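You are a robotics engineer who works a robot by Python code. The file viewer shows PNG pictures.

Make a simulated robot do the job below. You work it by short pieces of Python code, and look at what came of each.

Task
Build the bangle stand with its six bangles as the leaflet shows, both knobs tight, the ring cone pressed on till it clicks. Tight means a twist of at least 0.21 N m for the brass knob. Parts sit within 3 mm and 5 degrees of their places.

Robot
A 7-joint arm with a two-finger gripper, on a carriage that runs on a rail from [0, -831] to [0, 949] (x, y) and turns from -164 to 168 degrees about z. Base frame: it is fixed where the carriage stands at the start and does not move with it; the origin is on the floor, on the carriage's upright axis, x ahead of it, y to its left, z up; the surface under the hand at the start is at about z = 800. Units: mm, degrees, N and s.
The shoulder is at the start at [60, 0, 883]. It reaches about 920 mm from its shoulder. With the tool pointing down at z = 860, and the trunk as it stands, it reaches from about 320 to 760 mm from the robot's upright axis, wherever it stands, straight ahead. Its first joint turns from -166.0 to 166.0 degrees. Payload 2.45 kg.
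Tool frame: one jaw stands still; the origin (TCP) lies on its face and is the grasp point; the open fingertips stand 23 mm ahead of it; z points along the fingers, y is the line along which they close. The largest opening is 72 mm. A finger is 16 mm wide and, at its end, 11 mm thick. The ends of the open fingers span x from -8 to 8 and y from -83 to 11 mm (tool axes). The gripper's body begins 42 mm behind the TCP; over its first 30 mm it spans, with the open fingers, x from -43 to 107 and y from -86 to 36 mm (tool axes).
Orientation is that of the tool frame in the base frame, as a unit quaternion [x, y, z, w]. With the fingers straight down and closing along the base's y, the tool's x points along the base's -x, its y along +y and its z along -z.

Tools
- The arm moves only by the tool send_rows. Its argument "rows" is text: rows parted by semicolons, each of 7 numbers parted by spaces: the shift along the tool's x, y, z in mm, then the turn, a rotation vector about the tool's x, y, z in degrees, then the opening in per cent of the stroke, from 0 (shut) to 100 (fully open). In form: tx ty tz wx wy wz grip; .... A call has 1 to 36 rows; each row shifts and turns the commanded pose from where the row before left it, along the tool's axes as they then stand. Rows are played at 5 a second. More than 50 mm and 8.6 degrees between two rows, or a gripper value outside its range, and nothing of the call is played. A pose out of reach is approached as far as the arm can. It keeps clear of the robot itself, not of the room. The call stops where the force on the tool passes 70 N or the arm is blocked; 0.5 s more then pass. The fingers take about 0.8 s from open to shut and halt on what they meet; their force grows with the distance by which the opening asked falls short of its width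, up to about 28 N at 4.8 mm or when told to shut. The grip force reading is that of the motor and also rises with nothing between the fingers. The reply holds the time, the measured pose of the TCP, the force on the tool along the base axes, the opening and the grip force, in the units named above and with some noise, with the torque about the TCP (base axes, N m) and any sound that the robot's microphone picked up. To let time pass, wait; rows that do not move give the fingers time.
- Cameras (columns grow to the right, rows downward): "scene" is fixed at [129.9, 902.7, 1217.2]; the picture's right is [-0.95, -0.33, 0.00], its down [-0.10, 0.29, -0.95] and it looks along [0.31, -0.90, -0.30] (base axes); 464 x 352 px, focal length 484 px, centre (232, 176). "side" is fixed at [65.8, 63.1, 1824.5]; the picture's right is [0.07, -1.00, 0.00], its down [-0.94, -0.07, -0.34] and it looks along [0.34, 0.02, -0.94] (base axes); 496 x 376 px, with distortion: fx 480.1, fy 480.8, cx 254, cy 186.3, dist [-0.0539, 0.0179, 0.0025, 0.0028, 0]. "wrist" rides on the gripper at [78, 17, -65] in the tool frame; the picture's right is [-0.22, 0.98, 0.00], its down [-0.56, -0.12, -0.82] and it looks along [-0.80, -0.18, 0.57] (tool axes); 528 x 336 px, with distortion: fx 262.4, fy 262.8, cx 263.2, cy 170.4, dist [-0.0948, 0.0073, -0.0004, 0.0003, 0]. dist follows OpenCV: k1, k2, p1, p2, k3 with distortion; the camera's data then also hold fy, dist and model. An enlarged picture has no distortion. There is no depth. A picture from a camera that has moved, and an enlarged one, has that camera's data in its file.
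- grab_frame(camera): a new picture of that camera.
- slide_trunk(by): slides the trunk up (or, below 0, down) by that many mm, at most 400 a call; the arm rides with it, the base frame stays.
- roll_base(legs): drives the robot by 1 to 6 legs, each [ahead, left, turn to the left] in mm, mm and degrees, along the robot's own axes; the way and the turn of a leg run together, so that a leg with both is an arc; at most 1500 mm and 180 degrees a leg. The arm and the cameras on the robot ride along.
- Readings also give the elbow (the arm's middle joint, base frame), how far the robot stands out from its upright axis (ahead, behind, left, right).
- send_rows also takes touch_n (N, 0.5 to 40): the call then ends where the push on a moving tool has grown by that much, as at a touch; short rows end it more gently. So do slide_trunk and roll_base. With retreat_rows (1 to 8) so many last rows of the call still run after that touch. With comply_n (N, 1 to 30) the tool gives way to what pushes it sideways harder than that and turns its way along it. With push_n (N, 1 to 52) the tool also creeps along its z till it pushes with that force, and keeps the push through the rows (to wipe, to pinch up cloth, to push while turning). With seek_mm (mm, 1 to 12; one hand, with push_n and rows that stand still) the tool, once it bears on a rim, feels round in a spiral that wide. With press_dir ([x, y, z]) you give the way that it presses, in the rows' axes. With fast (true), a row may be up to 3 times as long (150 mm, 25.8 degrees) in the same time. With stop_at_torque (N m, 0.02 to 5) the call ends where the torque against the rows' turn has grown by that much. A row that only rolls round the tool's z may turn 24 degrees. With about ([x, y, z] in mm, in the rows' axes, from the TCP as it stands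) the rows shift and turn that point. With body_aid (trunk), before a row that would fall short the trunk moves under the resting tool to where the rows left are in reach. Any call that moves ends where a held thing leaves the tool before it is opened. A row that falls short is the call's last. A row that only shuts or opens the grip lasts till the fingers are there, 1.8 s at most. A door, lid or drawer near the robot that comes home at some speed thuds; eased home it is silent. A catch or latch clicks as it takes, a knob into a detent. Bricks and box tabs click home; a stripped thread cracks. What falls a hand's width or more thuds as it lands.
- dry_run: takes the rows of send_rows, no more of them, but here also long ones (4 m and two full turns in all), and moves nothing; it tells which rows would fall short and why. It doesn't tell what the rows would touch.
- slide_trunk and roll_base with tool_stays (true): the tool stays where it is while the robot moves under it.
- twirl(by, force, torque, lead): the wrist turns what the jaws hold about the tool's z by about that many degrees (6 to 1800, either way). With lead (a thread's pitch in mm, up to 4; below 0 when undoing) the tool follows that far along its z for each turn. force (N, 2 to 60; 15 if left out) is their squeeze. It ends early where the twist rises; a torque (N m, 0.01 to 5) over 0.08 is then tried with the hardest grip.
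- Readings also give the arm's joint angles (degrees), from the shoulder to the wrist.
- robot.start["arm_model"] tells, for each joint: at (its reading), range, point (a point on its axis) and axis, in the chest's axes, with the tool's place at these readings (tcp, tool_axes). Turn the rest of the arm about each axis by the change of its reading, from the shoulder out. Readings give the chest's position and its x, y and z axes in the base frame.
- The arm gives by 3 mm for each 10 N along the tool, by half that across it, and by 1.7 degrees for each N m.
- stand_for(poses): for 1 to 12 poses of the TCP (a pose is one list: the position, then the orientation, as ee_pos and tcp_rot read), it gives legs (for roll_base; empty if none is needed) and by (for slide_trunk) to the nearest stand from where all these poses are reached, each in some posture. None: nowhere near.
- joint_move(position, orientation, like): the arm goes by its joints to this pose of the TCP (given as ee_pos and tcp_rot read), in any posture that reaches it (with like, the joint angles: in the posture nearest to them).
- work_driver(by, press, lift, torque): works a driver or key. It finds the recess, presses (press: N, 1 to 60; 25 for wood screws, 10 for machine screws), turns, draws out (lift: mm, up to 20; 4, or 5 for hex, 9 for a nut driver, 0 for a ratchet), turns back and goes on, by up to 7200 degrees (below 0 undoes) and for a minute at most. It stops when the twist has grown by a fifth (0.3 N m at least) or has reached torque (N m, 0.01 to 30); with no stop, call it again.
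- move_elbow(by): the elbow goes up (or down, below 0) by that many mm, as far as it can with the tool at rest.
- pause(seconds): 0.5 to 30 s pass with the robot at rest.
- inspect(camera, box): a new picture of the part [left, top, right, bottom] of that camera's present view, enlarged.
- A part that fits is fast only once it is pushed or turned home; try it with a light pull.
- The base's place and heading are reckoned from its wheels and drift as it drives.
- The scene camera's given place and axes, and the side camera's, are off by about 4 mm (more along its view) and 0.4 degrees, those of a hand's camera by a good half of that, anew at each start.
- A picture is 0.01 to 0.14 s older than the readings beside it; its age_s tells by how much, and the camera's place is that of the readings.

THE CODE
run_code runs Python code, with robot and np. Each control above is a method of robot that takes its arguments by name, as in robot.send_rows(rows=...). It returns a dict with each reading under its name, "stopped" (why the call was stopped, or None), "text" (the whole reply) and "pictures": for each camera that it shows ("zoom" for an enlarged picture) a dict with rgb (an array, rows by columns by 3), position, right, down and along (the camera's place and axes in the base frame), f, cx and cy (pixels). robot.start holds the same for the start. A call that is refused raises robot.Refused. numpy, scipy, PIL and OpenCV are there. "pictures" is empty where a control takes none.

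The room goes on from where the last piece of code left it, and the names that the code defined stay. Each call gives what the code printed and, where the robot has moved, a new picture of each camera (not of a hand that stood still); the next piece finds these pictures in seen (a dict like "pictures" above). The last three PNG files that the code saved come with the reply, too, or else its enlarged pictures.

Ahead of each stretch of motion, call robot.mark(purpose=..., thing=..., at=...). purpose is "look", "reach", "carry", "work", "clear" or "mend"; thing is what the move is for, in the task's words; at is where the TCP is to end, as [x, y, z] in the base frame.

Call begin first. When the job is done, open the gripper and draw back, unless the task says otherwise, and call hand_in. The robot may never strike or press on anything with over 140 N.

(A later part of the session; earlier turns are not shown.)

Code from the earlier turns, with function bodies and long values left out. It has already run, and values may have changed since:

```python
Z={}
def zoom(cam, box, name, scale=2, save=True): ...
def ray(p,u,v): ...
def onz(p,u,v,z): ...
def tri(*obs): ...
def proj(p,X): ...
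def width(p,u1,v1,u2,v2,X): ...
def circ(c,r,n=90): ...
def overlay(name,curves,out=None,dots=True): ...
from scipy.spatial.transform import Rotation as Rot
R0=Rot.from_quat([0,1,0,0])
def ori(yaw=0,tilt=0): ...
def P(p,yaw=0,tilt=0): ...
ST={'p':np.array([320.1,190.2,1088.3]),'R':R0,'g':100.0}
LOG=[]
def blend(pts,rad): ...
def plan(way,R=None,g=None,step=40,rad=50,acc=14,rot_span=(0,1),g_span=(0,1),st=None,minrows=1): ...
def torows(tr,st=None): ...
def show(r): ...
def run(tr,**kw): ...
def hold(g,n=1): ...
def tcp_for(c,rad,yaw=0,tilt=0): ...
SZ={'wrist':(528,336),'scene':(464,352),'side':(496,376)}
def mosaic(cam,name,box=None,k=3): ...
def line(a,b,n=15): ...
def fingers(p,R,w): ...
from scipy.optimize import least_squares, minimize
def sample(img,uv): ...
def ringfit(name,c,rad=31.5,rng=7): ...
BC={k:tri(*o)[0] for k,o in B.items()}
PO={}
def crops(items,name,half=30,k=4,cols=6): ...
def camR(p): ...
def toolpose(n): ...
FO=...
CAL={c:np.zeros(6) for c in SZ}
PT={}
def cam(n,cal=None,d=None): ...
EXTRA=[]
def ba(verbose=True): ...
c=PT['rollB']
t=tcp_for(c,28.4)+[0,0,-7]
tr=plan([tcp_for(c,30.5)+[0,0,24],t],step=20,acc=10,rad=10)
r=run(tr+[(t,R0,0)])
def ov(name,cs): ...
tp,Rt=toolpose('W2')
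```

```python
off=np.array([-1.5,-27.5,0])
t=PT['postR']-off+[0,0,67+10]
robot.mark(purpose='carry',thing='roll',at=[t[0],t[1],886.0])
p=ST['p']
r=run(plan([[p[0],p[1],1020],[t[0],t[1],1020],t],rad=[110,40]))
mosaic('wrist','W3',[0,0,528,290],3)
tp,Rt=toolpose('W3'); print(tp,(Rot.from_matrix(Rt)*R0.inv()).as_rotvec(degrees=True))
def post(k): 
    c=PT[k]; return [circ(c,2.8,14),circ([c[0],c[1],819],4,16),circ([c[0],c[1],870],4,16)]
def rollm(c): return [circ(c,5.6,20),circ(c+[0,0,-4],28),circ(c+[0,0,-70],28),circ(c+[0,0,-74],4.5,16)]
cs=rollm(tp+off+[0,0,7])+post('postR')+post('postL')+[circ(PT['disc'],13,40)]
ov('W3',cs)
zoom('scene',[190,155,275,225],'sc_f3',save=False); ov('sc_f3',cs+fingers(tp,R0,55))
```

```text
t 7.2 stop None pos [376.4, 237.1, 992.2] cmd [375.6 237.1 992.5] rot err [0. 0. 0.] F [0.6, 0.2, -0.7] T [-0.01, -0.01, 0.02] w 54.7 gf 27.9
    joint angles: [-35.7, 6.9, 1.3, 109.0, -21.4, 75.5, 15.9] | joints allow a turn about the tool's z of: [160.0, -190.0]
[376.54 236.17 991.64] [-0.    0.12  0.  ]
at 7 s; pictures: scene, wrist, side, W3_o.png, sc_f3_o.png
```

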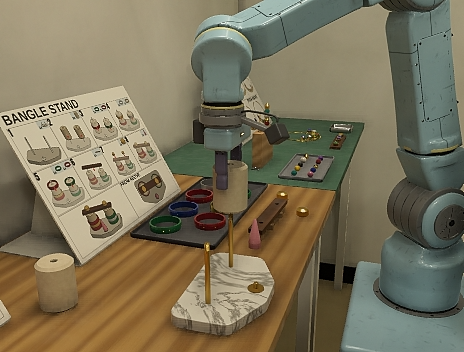

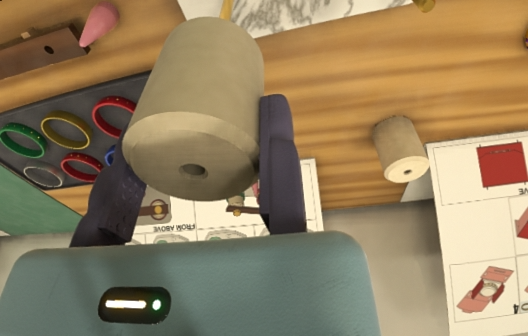

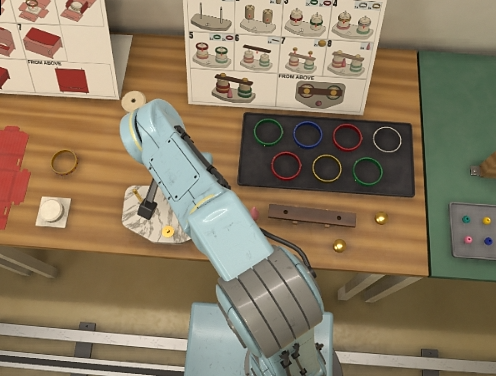

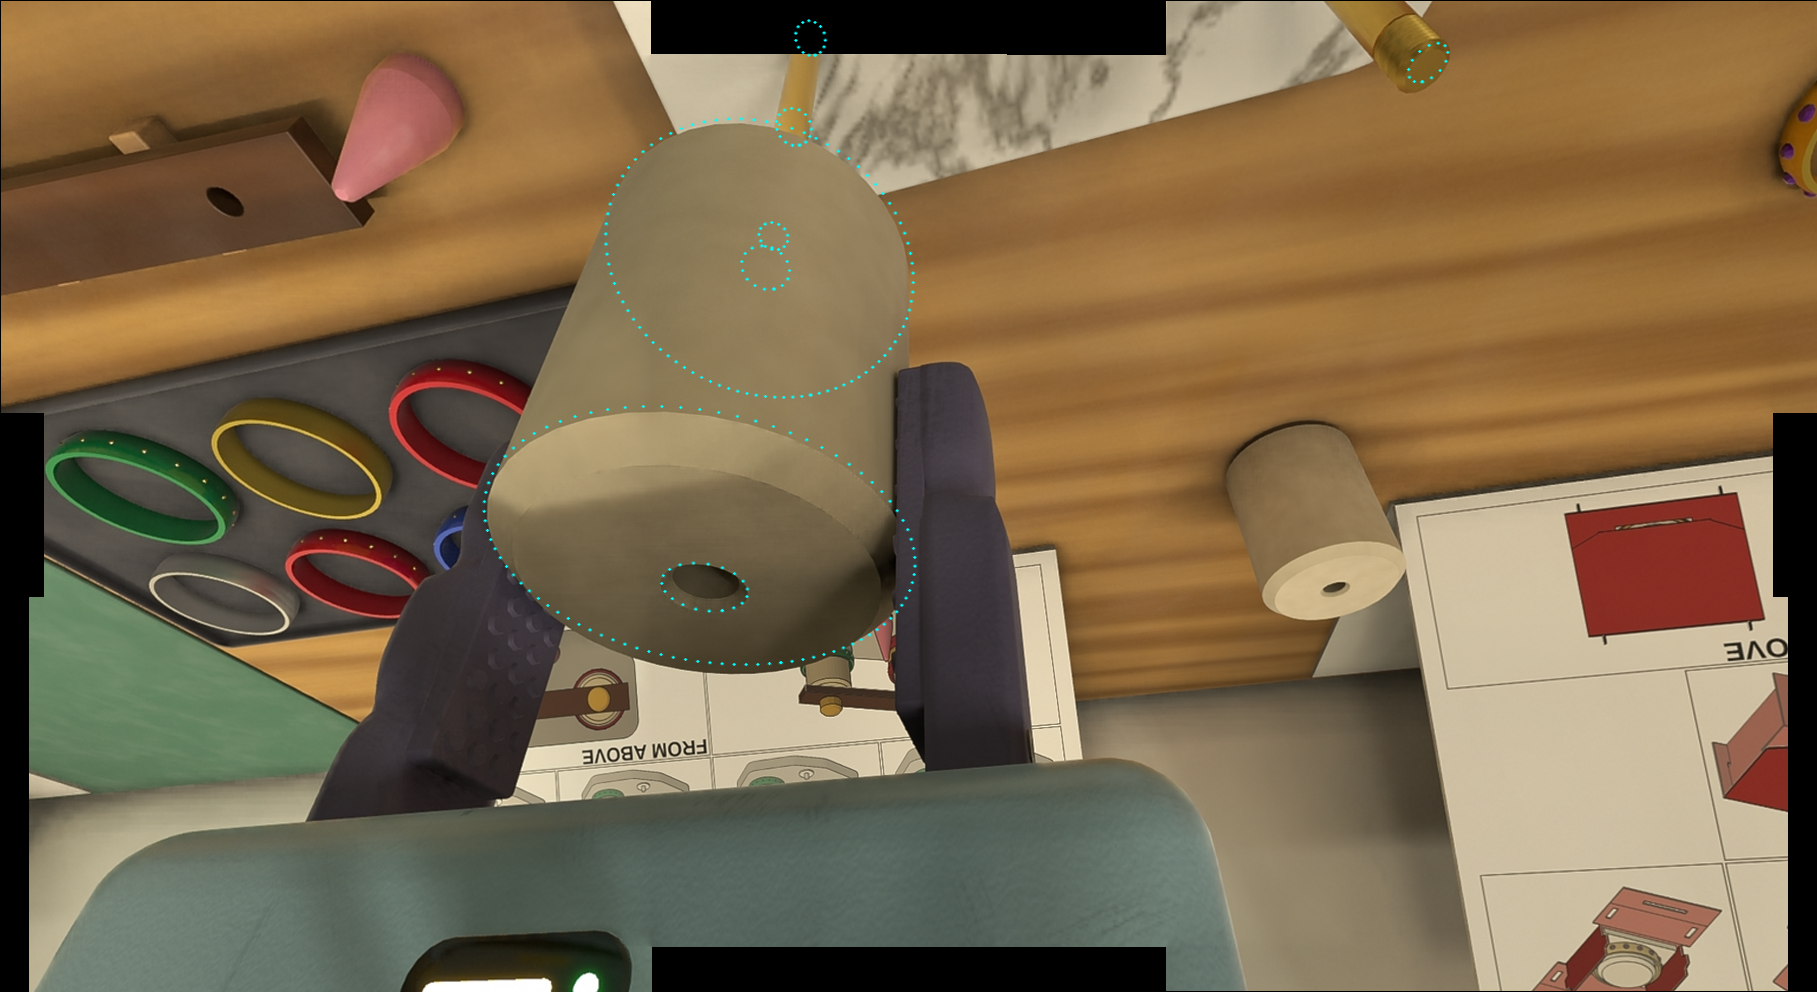

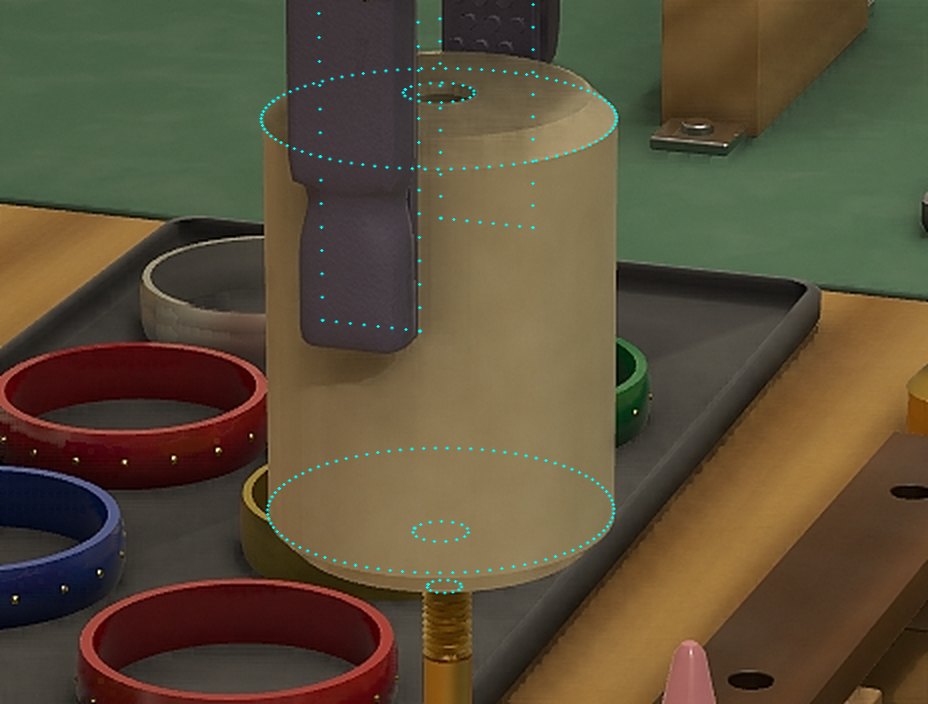

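```python
def addrings(n,ks):
    Z['_']=cam(n)
    for k in ks:
        cc,rr,s=ringfit('_',PT[k],rng=3); print(k,n,cc-PT[k],round(rr,2),round(s,1)); PO[k].append((n,*proj('_',cc)))
addrings('W3',['G2','Go','Si','R2']); addrings('W2',['G1'])
new=[('postL','W3',1425,66),('rollA','W3',1334,588.5),('holeL','W3',225,202),('leaf1','W3',1043,565),('leaf1','W2',1037,569),
('leaf2','W3',1417,516),('leaf2','W0',1411,446),('leaf2','sd_base',258,73),
('tip','W3',344,193),('tip','W0',668,179),('tip','sc_small',243,343),('tip','sc_f3',689,644),('tip','sd_small',54,268),('postR','sc_f3',447.5,680)]
crops(new,'c',cols=7)
zoom('side',[118,180,212,250],'sd_base3')
```

```text
G2 W3 [-0.71 -0.04  0.  ] 31.7 66.7
Go W3 [-0.54  0.01  0.  ] 31.3 107.7
Si W3 [-1.06 -0.02  0.  ] 31.31 85.3
R2 W3 [-1.02 -0.04  0.  ] 31.54 63.8
G1 W2 [ 1.71 -0.2   0.  ] 31.5 74.4
at 7 s; pictures: c.png, sd_base3.png
```

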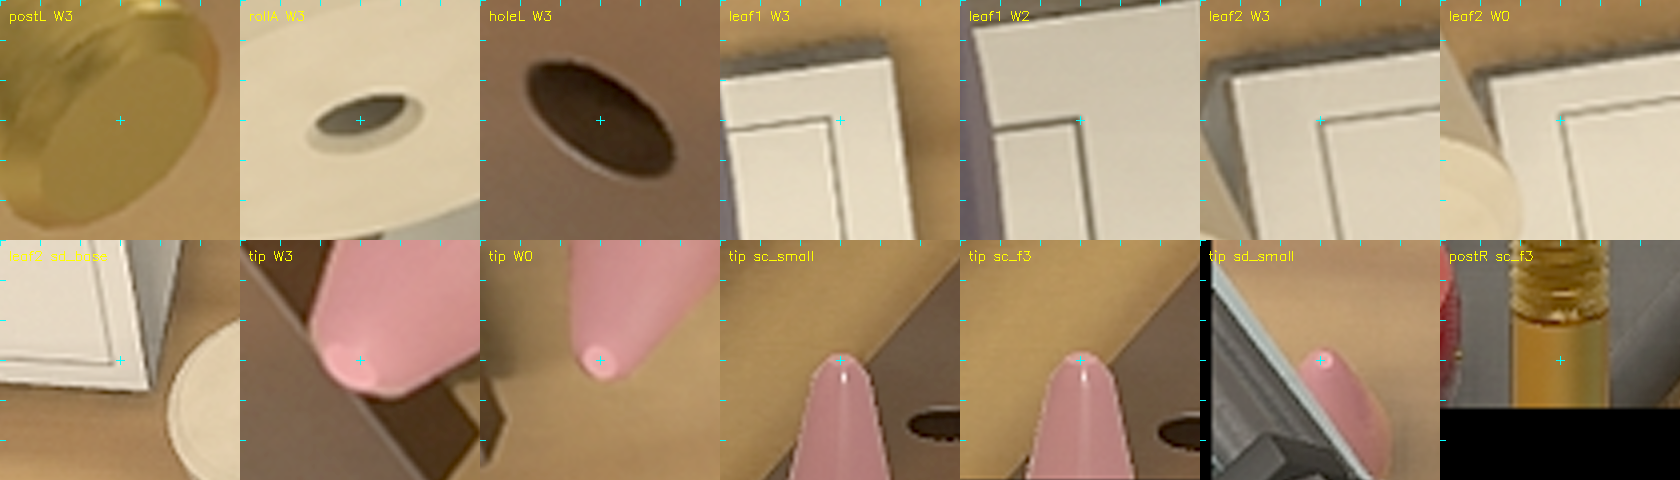

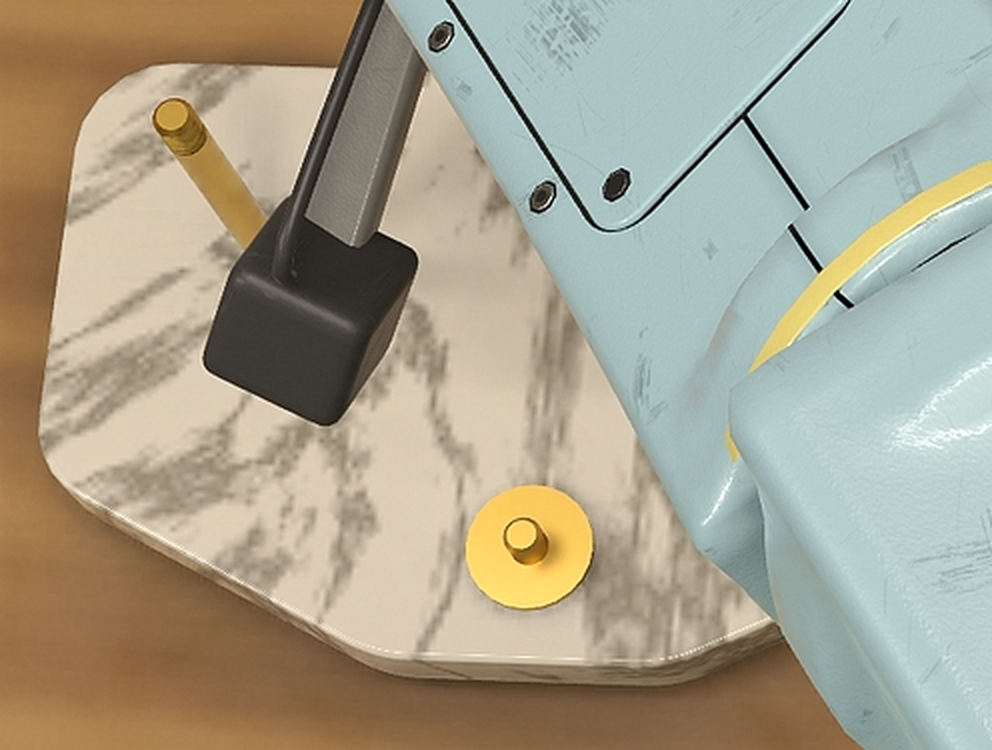

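```python
new=[('postL','W3',1425.7,70),('rollA','W3',1335,589.2),('holeL','W3',225,202.2),('leaf1','W3',1040.5,564.3),('leaf1','W2',1036,569.3),
('leaf2','W3',1417,516.7),('leaf2','W0',1411.2,445),('leaf2','sd_base',255,75),
('tip','W3',341.3,195.3),('tip','W0',667.3,179.3),('tip','sc_small',243.3,341.3),('tip','sd_small',55,267.5),
('footL','sc_base',357,500),('footL','sd_base1',281.5,271),('footR','sc_base',469,323),('footR','w0_rolls',310.5,33)]
for k,*o in new: PO.setdefault(k,[]).append(tuple(o))
import inspect as _i
src=None
def ba(verbose=True,ws=(.06,.5)):
    keys=[k for k in PO if len(PO[k])>1]; wn=sorted({o[0] for k in keys for o in PO[k] if Z[o[0]]['cam']=='wrist'})
    x0=np.r_[np.concatenate([CAL[c] for c in SZ]),7.8,23,np.zeros(6*len(wn)),np.concatenate([PT.get(k,tri(*PO[k])[0]) for k in keys])]
    def un(x):
        return {c:x[6*i:6*i+6] for i,c in enumerate(SZ)},x[18:20],{n:x[20+6*i:26+6*i] for i,n in enumerate(wn)},dict(zip(keys,x[20+6*len(wn):].reshape(-1,3)))
    def res(x,lab=False):
        cal,fg,dw,pts=un(x); C={}; out=[];L=[]
        def g(n):
            if n not in C: C[n]=cam(n,cal,dw.get(n))
            return C[n]
        for k in keys:
            for n,u,v in PO[k]: out.append((proj(g(n),pts[k])-[u,v])/Z[n]['scale']/(0.7 if Z[n]['cam']=='wrist' else .4)); L.append((k,n))
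        for n,w,sx,y,u,v in FO:
            t,Rt=toolpose(w); c=cam(n,cal); X=t+Rt@[sx*fg[0],y,fg[1]]
            if n!=w and w in dw: X=X+dw[w][3:]+np.cross(np.radians(dw[w][:3]),X-Z[w]['position'])
            out.append((proj(c,X)-[u,v])/Z[n]['scale']/1.2); L.append(('fing',n))
        if lab: return list(zip(L,out))
        out+=[cal['scene']/[.4,.4,.4,4,4,6],cal['side']/[.4,.4,.4,4,4,6],cal['wrist']/[.25,.25,.25,2.2,2.2,3],(fg-[7.8,23])/[.3,.4]]
        out+=[d/np.repeat(ws,3) for d in dw.values()]
        zs=np.array([pts[k][2] for k in BC]); out.append((zs-zs.mean())/.15)
        out.append(np.array([pts['postL'][2]-pts['postR'][2],pts['rollA'][2]-pts['rollB'][2],pts['holeL'][2]-pts['holeR'][2]])/.1)
        out+=[np.atleast_1d(f(pts)) for f in EXTRA]
        return np.concatenate(out)
    s=least_squares(res,x0,loss='soft_l1',f_scale=2,max_nfev=15); cal,fg,dw,pts=un(s.x)
    CAL.update(cal); PT.update(pts); DW.update(dw)
    if verbose:
        print('cost',s.cost,len(s.fun),cal,fg,dw)
        for k in keys: print(k,pts[k])
        print([(l,e.round(1)) for l,e in res(s.x,True) if np.abs(e).max()>1.5])
DW={}
FO.append(('sc_f3','W3',1,0,417,333))
ba()
print(np.linalg.norm(PT['postL']-PT['postR']),np.linalg.norm(PT['footL']-PT['footR']),np.linalg.norm(PT['holeL']-PT['holeR']))
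cs=post('postR')+post('postL')
ov('sc_base',cs); ov('sd_base1',cs); ov('w0_rolls',cs)
```

```text
cost 62.519607610817886 210 {'wrist': array([ 0.13,  0.22, -0.15, -0.57,  0.24,  0.89]), 'scene': array([ 0.11, -0.31,  0.03,  1.2 ,  3.86,  2.17]), 'side': array([ 0.27, -0.19, -0.3 ,  4.29,  3.19,  5.31])} [ 7.64 23.03] {'W0': array([-0.04,  0.1 , -0.04,  0.55, -0.03, -0.04]), 'W1': array([-0.05, -0.01, -0.03,  0.21, -0.49, -0.09]), 'W2': array([ 0.01,  0.02, -0.04, -1.37,  0.33,  0.19]), 'W3': array([ 0.02, -0.07,  0.07, -0.64, -0.26,  0.07]), 'w0_rolls': array([ 0.04,  0.  ,  0.01, -0.13,  0.18, -0.05])}
G1 [569.66  65.8  816.66]
Bl [569.91 -26.15 816.65]
R2 [ 570.2  -118.07  816.64]
Si [ 570.55 -209.9   816.6 ]
R1 [487.77  19.52 816.66]
Go [488.09 -72.34 816.62]
G2 [ 488.3  -164.27  816.62]
rollA [595.94 374.65 873.92]
rollB [545.5  209.88 873.92]
postL [368.75 324.68 916.01]
postR [373.89 209.65 916.03]
peg [313.58 264.58 830.3 ]
disc [313.66 264.53 820.22]
holeL [376.49  15.22 820.53]
holeR [ 371.94 -100.53  820.51]
leaf1 [638.6  253.5  810.91]
leaf2 [637.21 440.63 812.3 ]
tip [369.06  84.69 858.01]
footL [368.58 324.83 820.09]
footR [372.4  210.73 821.08]
[(('G1', 'SC0'), array([-1.7,  0.8])), (('postL', 'W0'), array([2.3, 2.4])), (('leaf2', 'W3'), array([0.1, 1.7])), (('tip', 'sc_small'), array([ 0.3, -1.5])), (('tip', 'sd_small'), array([-3.9, -0. ])), (('footL', 'sc_base'), array([ 1.5, -5.7])), (('footL', 'sd_base1'), array([-1.9, -0.2])), (('footR', 'sc_base'), array([ 2.1, -3.6])), (('fing', 'W1'), array([ 1.8, -0.1])), (('fing', 'W1'), array([-2.1,  0.1]))]
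115.13605151914072 114.16515312626748 115.83574097831509
at 7 s; pictures: sc_base_o.png, sd_base1_o.png, w0_rolls_o.png
```

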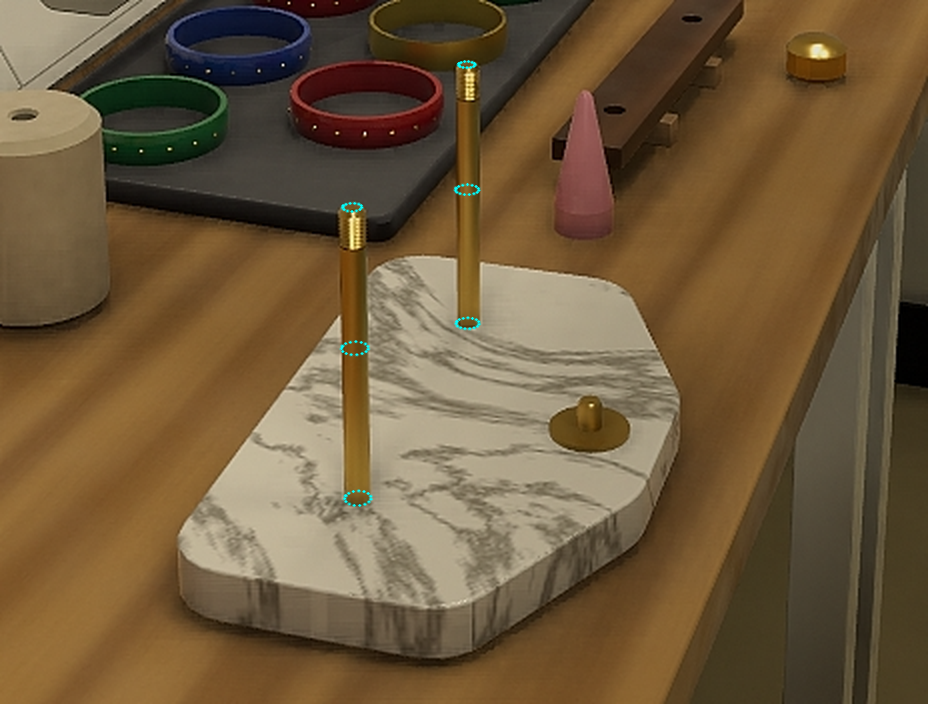

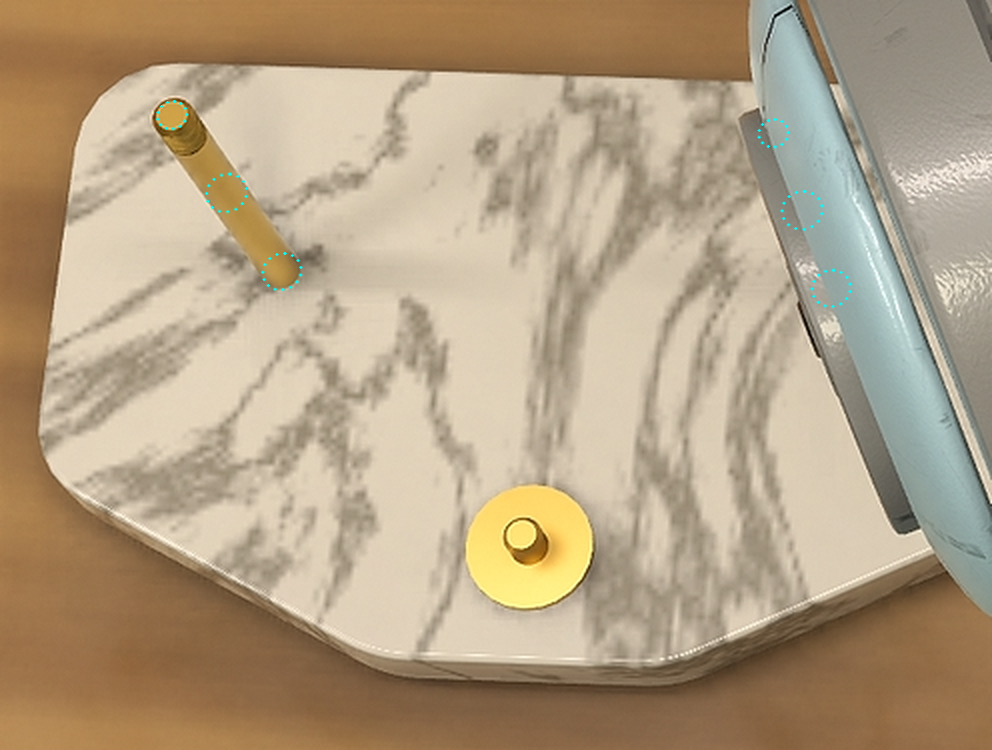

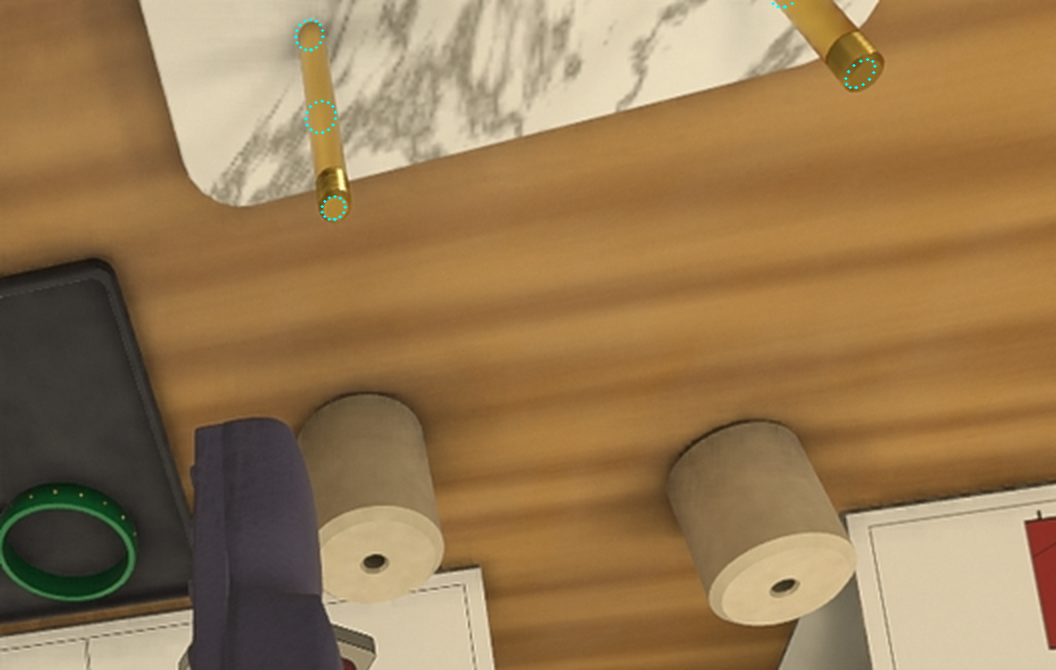

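```python
for k in ('footL','footR'): PO.pop(k)
p=ST['p']+[-1.3,0.9,0]
robot.mark(purpose='carry',thing='roll',at=[p[0],p[1],885.0])
tr=[(p+[0,0,-5],R0,0)]+[(np.array([p[0],p[1],z]),R0,0) for z in (975,950,920,895,888,885,883)]
r=run(tr,touch_n=6)
zoom('scene',[180,190,290,290],'a')
```

```text
t 12.4 stop stopped in row 8: the force on the tool changed by as much as was asked; the commanded pose now lies on the row's line, as far along as the tool got pos [374.5, 238.7, 887.2] cmd [374.3 238.  883. ] rot err [0. 0. 0.] F [0.9, 0.8, 0.1] T [-0.01, -0.02, 0.0] w 54.7 gf 27.9
    joint angles: [-35.7, 14.0, 1.7, 120.1, -14.7, 53.4, 23.6] | joints allow a turn about the tool's z of: [280.0, -240.0] | stopped in row 8: the force on the tool changed by as much as was asked; the commanded pose now lies on the row's line, as far along as the tool got
at 12 s; pictures: scene, wrist, side, a.png
```

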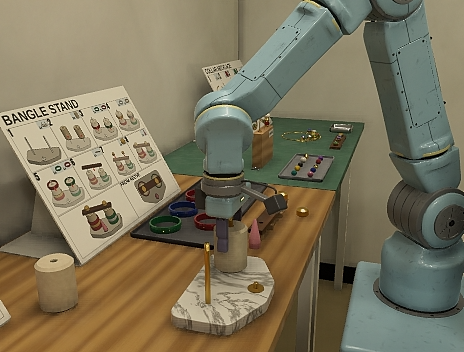

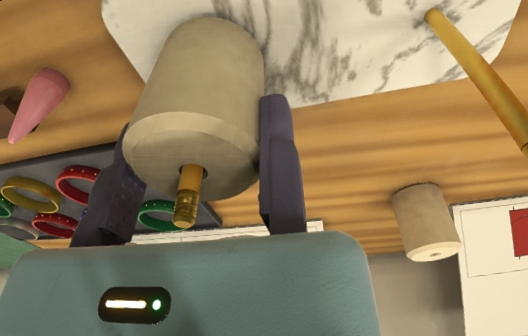

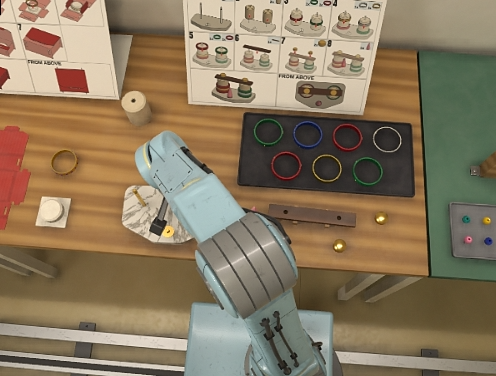

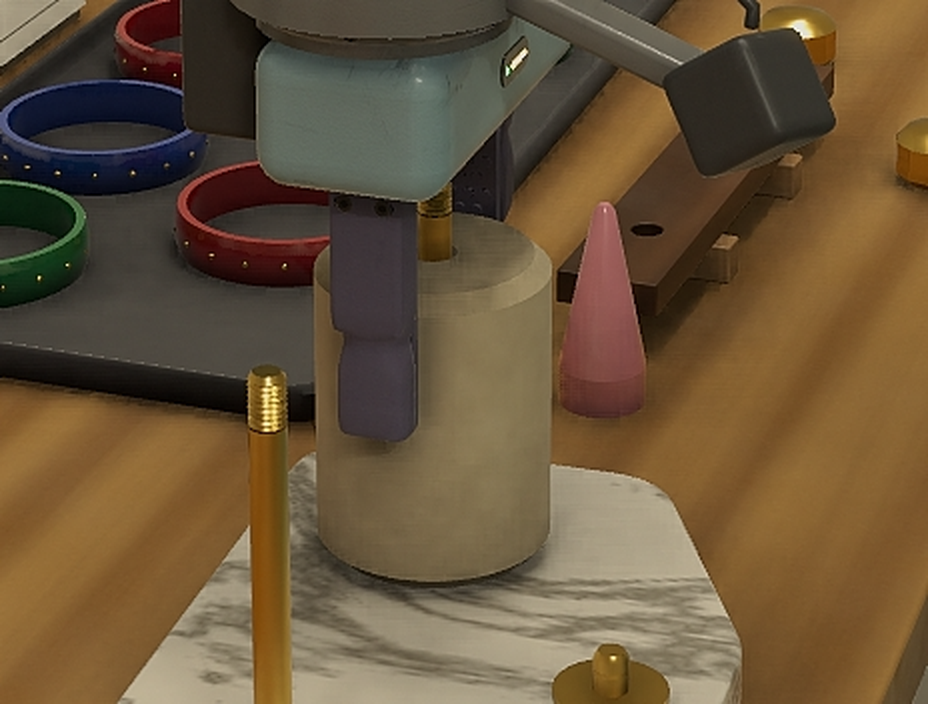

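```python
def camtcp():
    p=dict(robot.grab_frame(camera='wrist')['pictures']['wrist']); Z['_t']=p; return toolpose('_t')[0]
def run(tr,**kw):
    p0=ST['p'].copy()
    r=robot.send_rows(rows=torows(tr),**kw)
    ST['p'],ST['R'],ST['g']=tr[-1]; ST['p']=np.array(ST['p'],float)
    show(r); c=camtcp(); m=(c+np.array(r['ee_pos']))/2; r['m']=m
    print('    cam tcp',c,'mean-cmd',m-ST['p'])
    if r['stopped']:
        import re
        i=int(re.search(r'row (\d+)',r['stopped']).group(1))-1 if re.search(r'row (\d+)',r['stopped']) else len(tr)-1
        a=tr[i-1][0] if i>0 else p0; b=tr[i][0]; d=b-a
        ST['p']=a+d*((m-a)@d)/(d@d) if d@d>1e-6 else m
        ST['R'],ST['g']=tr[i][1],tr[i][2]
    return r
mosaic('wrist','W4',[0,0,528,290],3)
c=camtcp(); print(c)
ST['p']=np.array([p[0],p[1],(c[2]+887.2)/2])
p=ST['p'].copy()
robot.mark(purpose='clear',thing='roll',at=(p+[0,4,45]).tolist())
r=run([(p,R0,100),(p+[0,3,10],R0,100),(p+[0,4,30],R0,100),(p+[3,5,45],R0,100)])
c=PT['rollA']; t=tcp_for(c,28.2)+[0,0,-7]
robot.mark(purpose='reach',thing='roll',at=t.tolist())
tr=plan([ST['p']+[40,10,15],tcp_for(c,33)+[0,0,72],tcp_for(c,32)+[0,0,22],t],rad=[30,35,10])
print(robot.dry_run(rows=torows(tr))['text'])
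r=run(tr+[(t,R0,100),(t,R0,0)])
mosaic('wrist','W5',[0,0,528,290],3)
ov('W5',rollm(toolpose('W5')[0]+[0,-27.5,7]))
```

```text
[375.48 239.76 886.06]
t 14.1 stop None pos [378.6, 242.7, 932.7] cmd [377.3 243.  931.6] rot err [0. 0. 0.] F [-0.1, 0.4, 0.4] T [0.0, -0.02, -0.01] w 71.6 gf 0.0
    joint angles: [-35.7, 11.0, 1.9, 115.0, -17.6, 63.3, 20.7] | joints allow a turn about the tool's z of: [160.0, -200.0]
    cam tcp [378.19 242.29 932.99] mean-cmd [ 1.05 -0.49  1.22]
every row is in reach
t 18.0 stop None pos [597.4, 401.6, 866.4] cmd [595.9 402.9 866.9] rot err [0. 0. 0.] F [0.1, 0.1, -0.2] T [-0.04, 0.01, -0.02] w 55.1 gf 27.5
    mean force: [0.14, 0.01, 0.18] | joint angles: [-36.3, 53.1, 1.3, 51.8, -27.4, 89.4, 11.1] | joints allow a turn about the tool's z of: [230.0, -190.0]
    cam tcp [598.84 401.84 866.66] mean-cmd [ 2.18 -1.13 -0.4 ]
at 18 s; pictures: scene, wrist, side, W5_o.png
```

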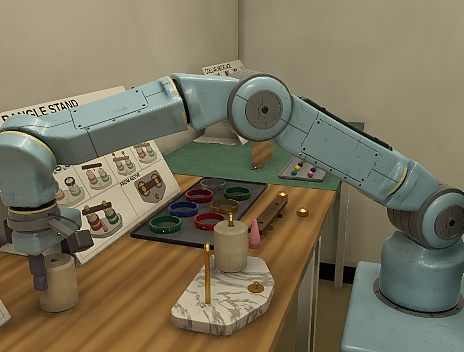

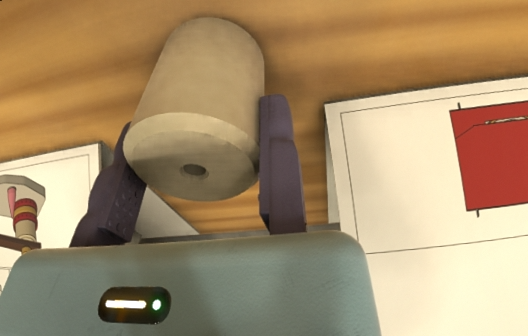

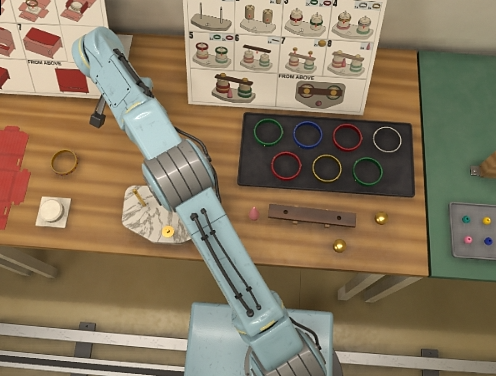

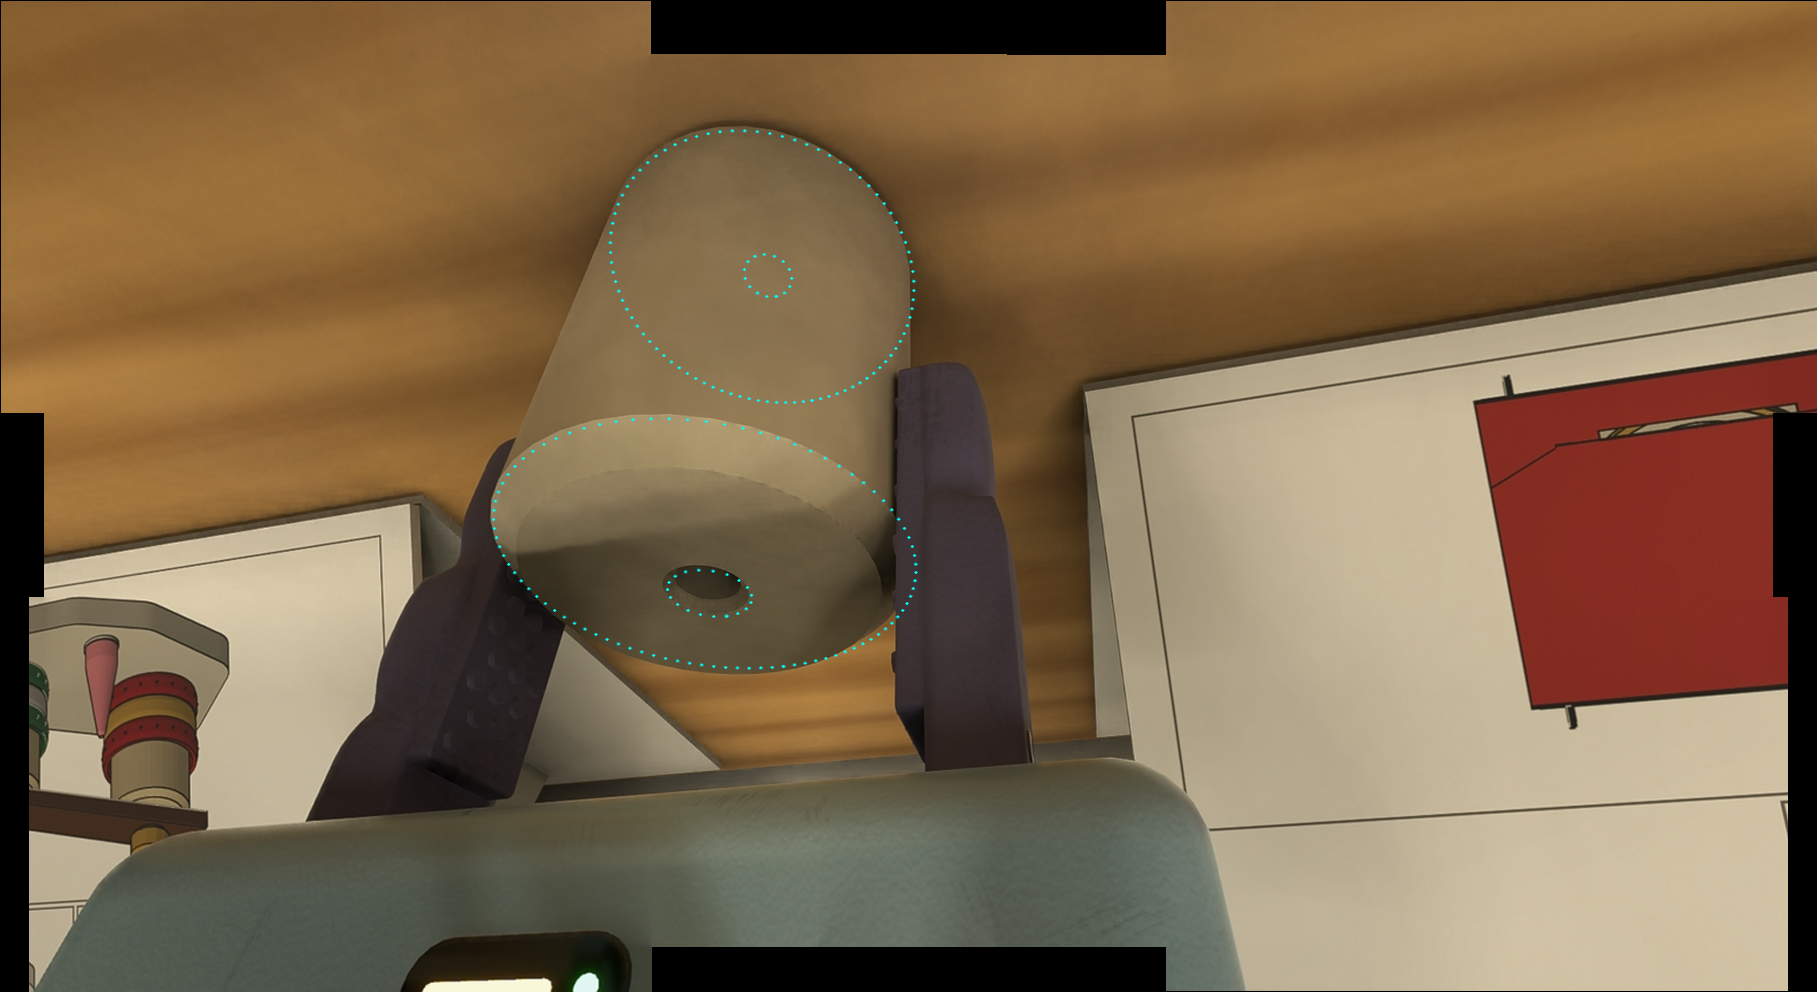

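```python
t=np.array([368.7,352.9,992.5]); p=ST['p']
robot.mark(purpose='carry',thing='roll',at=[t[0],t[1],886.0])
tr=plan([[p[0],p[1],905],[470,376,1015],[t[0],t[1],1018],t],rad=[35,60,35])
print(robot.dry_run(rows=torows(tr))['text'])
r=run(tr)
mosaic('wrist','W6',[0,0,528,290],3)
tp,Rt=toolpose('W6'); off=np.array([-0.9,-27.7,0])
cs=rollm(tp+off+[0,0,7])+post('postR')+post('postL')
print(tp+off-PT['postL'])
zoom('wrist',[100,0,300,126],'w6z',save=False); ov('w6z',cs)
zoom('scene',[170,195,250,265],'sc_f6',save=False); ov('sc_f6',cs+fingers(tp,R0,55))
```

```text
every row is in reach
t 20.6 stop None pos [369.4, 352.2, 993.0] cmd [368.7 352.9 992.5] rot err [0. 0. 0.] F [0.4, 1.4, -1.2] T [0.04, -0.05, 0.0] w 55.1 gf 26.8
    joint angles: [-46.6, 16.9, 2.9, 95.2, -23.8, 80.4, 26.8] | joints allow a turn about the tool's z of: [260.0, -210.0]
    cam tcp [370.41 352.74 991.02] mean-cmd [ 1.2  -0.43 -0.49]
[ 0.76  0.36 75.  ]
at 21 s; pictures: scene, wrist, side, w6z_o.png, sc_f6_o.png
```

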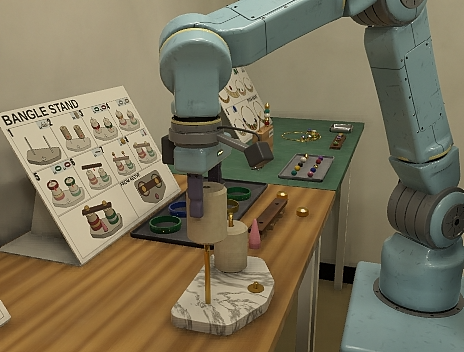

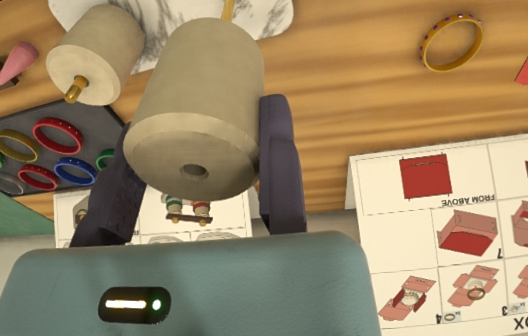

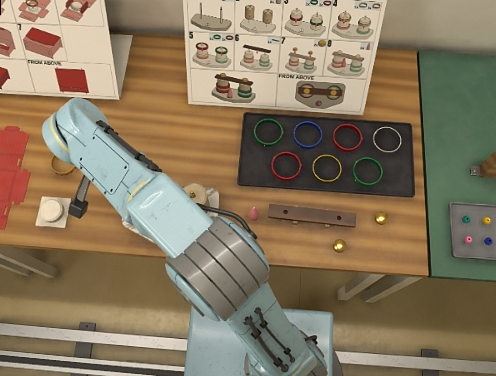

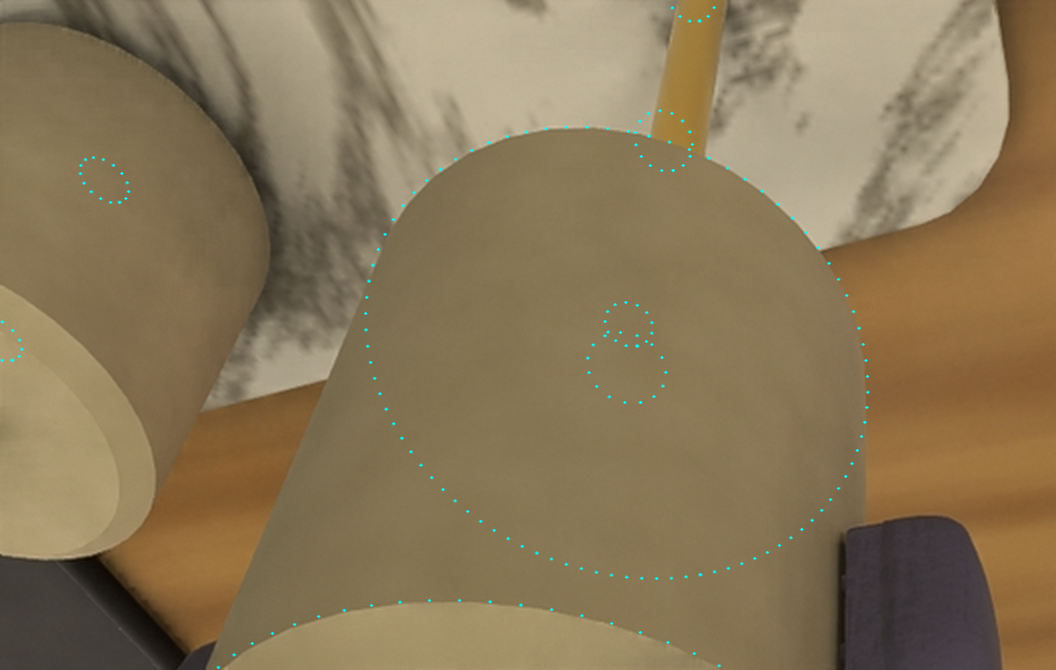

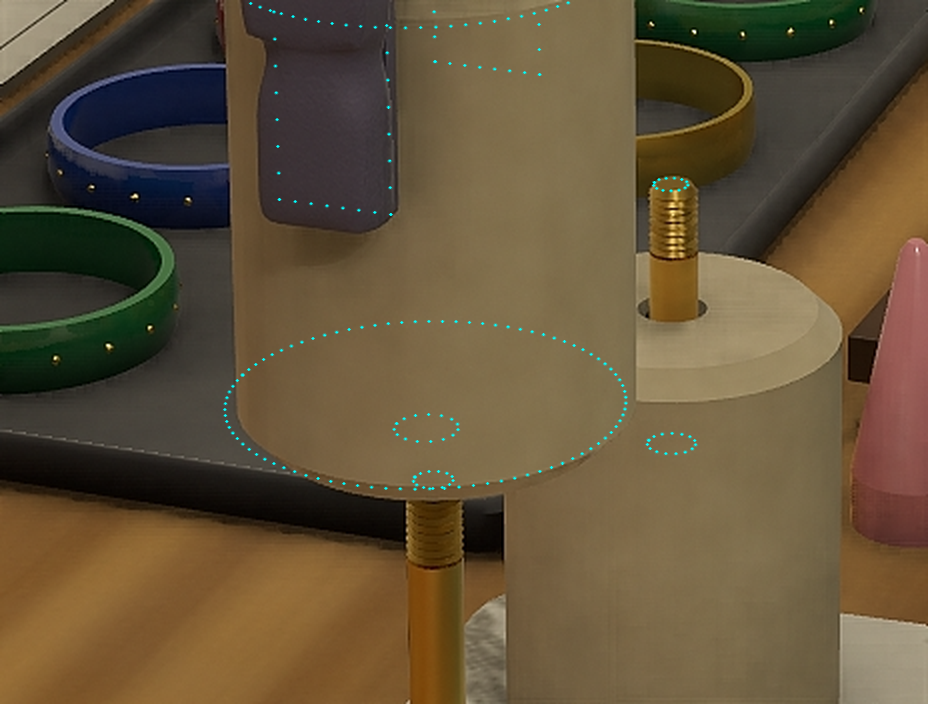

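```python
p=ST['p']+[-0.1,1.0,0]
tr=[(p+[0,0,-5],R0,0)]+[(np.array([p[0],p[1],z]),R0,0) for z in (975,950,920,895,888,885,883)]
r=run(tr,touch_n=6)
zoom('scene',[160,215,280,335],'a')
```

```text
t 25.8 stop stopped in row 8: the force on the tool changed by as much as was asked; the commanded pose now lies on the row's line, as far along as the tool got pos [370.0, 353.9, 887.5] cmd [368.6 353.9 883. ] rot err [ 0.    0.   -0.11] F [0.1, 0.2, 0.9] T [0.02, -0.01, -0.02] w 55.1 gf 27.9
    joint angles: [-46.6, 22.9, 3.1, 105.8, -17.7, 60.0, 34.3] | joints allow a turn about the tool's z of: [260.0, -240.0] | stopped in row 8: the force on the tool changed by as much as was asked; the commanded pose now lies on the row's line, as far along as the tool got
    cam tcp [369.35 354.75 887.46] mean-cmd [1.07 0.43 4.48]
at 26 s; pictures: scene, wrist, side, a.png
```

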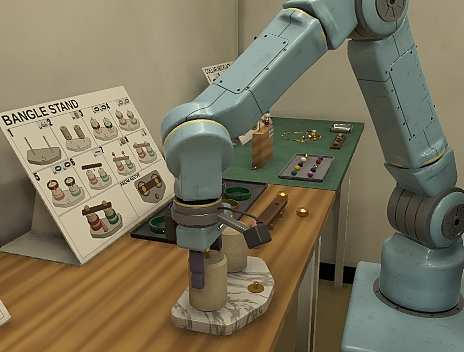

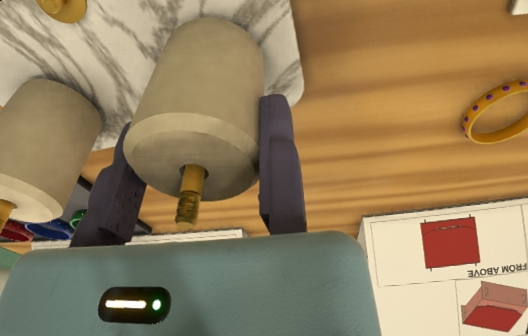

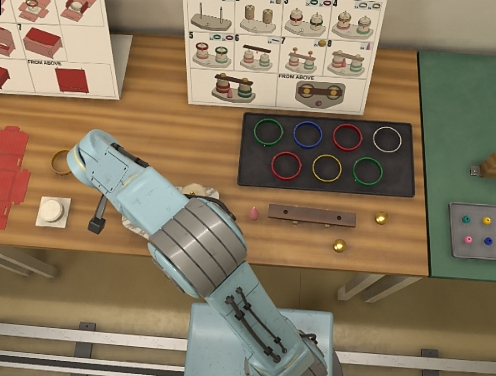

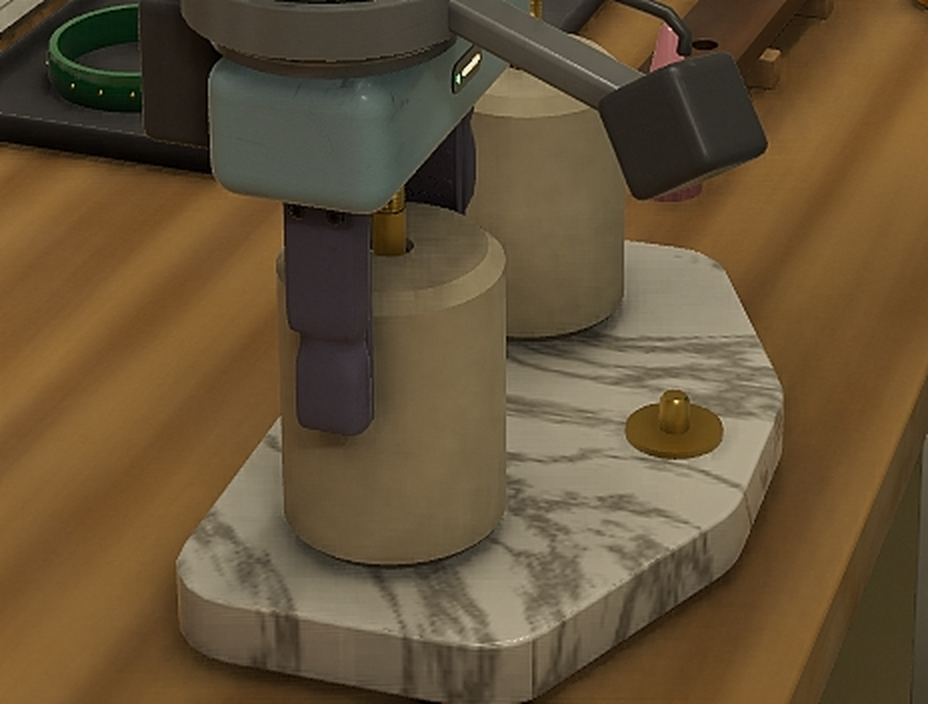

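```python
mosaic('wrist','W7',[0,0,528,290],3)
ST['p'][2]=887.0
p=ST['p'].copy()
robot.mark(purpose='clear',thing='roll',at=(p+[4,4,58]).tolist())
r=run([(p,R0,100),(p+[0,3,10],R0,100),(p+[0,4,34],R0,100),(p+[4,4,58],R0,100)])
BIAS=np.array([0,0.7,0])
c=PT['R1']; t=np.array([c[0],c[1]+36,829.0])+BIAS
robot.mark(purpose='reach',thing='red bangle',at=t.tolist())
tr=plan([ST['p']+[25,-35,22],t+[-15,60,125],t+[0,0,75],t+[0,0,21]],rad=[30,70,35])
r=run(tr)
def ringrel(k,name='Wh'):
    """ring centre relative to the TCP, base axes, from the hand camera"""
    zoom('wrist',[90,0,330,153],name,scale=2,save=False); Z['_']=cam(name); tp=toolpose(name)[0]
    c0=PT[k]+tp-ST['p']
    cc,rr,s=ringfit('_',c0,rng=4)
    print('ring rel',cc-tp,'r',round(rr,2),'score',round(s,1))
    return cc,tp,rr
cc,tp,rr=ringrel('R1')
ov('Wh',[circ(cc,rr),circ(cc+[0,0,-7],34),circ(cc+[0,0,-14],30)]+fingers(tp,R0,72))
def sczoom(X,name,w=80):
    u,v=proj(dict(robot.start['pictures']['scene']),X); h=w*352/464
    u=np.clip(u,w/2,464-w/2); v=np.clip(v,h/2,352-h/2)
    zoom('scene',[int(u-w/2),int(v-h/2),int(u+w/2),int(v+h/2)],name,save=False)
sczoom(c+[0,0,15],'sch'); ov('sch',[circ(c,31.7),circ(c+[0,0,-7],34),circ(c+[0,0,-14],33)]+fingers(ST['p']-BIAS,R0,72))
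```

```text
t 27.5 stop None pos [373.1, 357.0, 946.4] cmd [372.6 357.9 945. ] rot err [0. 0. 0.] F [0.1, 0.0, 0.6] T [-0.02, 0.0, -0.03] w 71.5 gf 0.0
    joint angles: [-46.4, 19.7, 3.2, 99.6, -21.0, 71.4, 30.3] | joints allow a turn about the tool's z of: [260.0, -230.0]
    cam tcp [372.39 356.39 945.6 ] mean-cmd [ 0.15 -1.2   1.  ]
t 30.6 stop None pos [488.5, 55.3, 850.5] cmd [487.8  56.2 850. ] rot err [ 0.    0.   -0.11] F [-0.1, 0.8, 0.8] T [0.02, 0.02, -0.02] w 71.5 gf 0.0
    joint angles: [-12.7, 21.8, -6.7, 116.1, -9.2, 49.3, -9.1] | joints allow a turn about the tool's z of: [310.0, -210.0]
    cam tcp [489.15  55.15 848.99] mean-cmd [ 1.06 -0.99 -0.26]
ring rel [ -1.35 -35.18 -33.34] r 31.94 score 125.4
at 31 s; pictures: scene, wrist, side, Wh_o.png, sch_o.png
```

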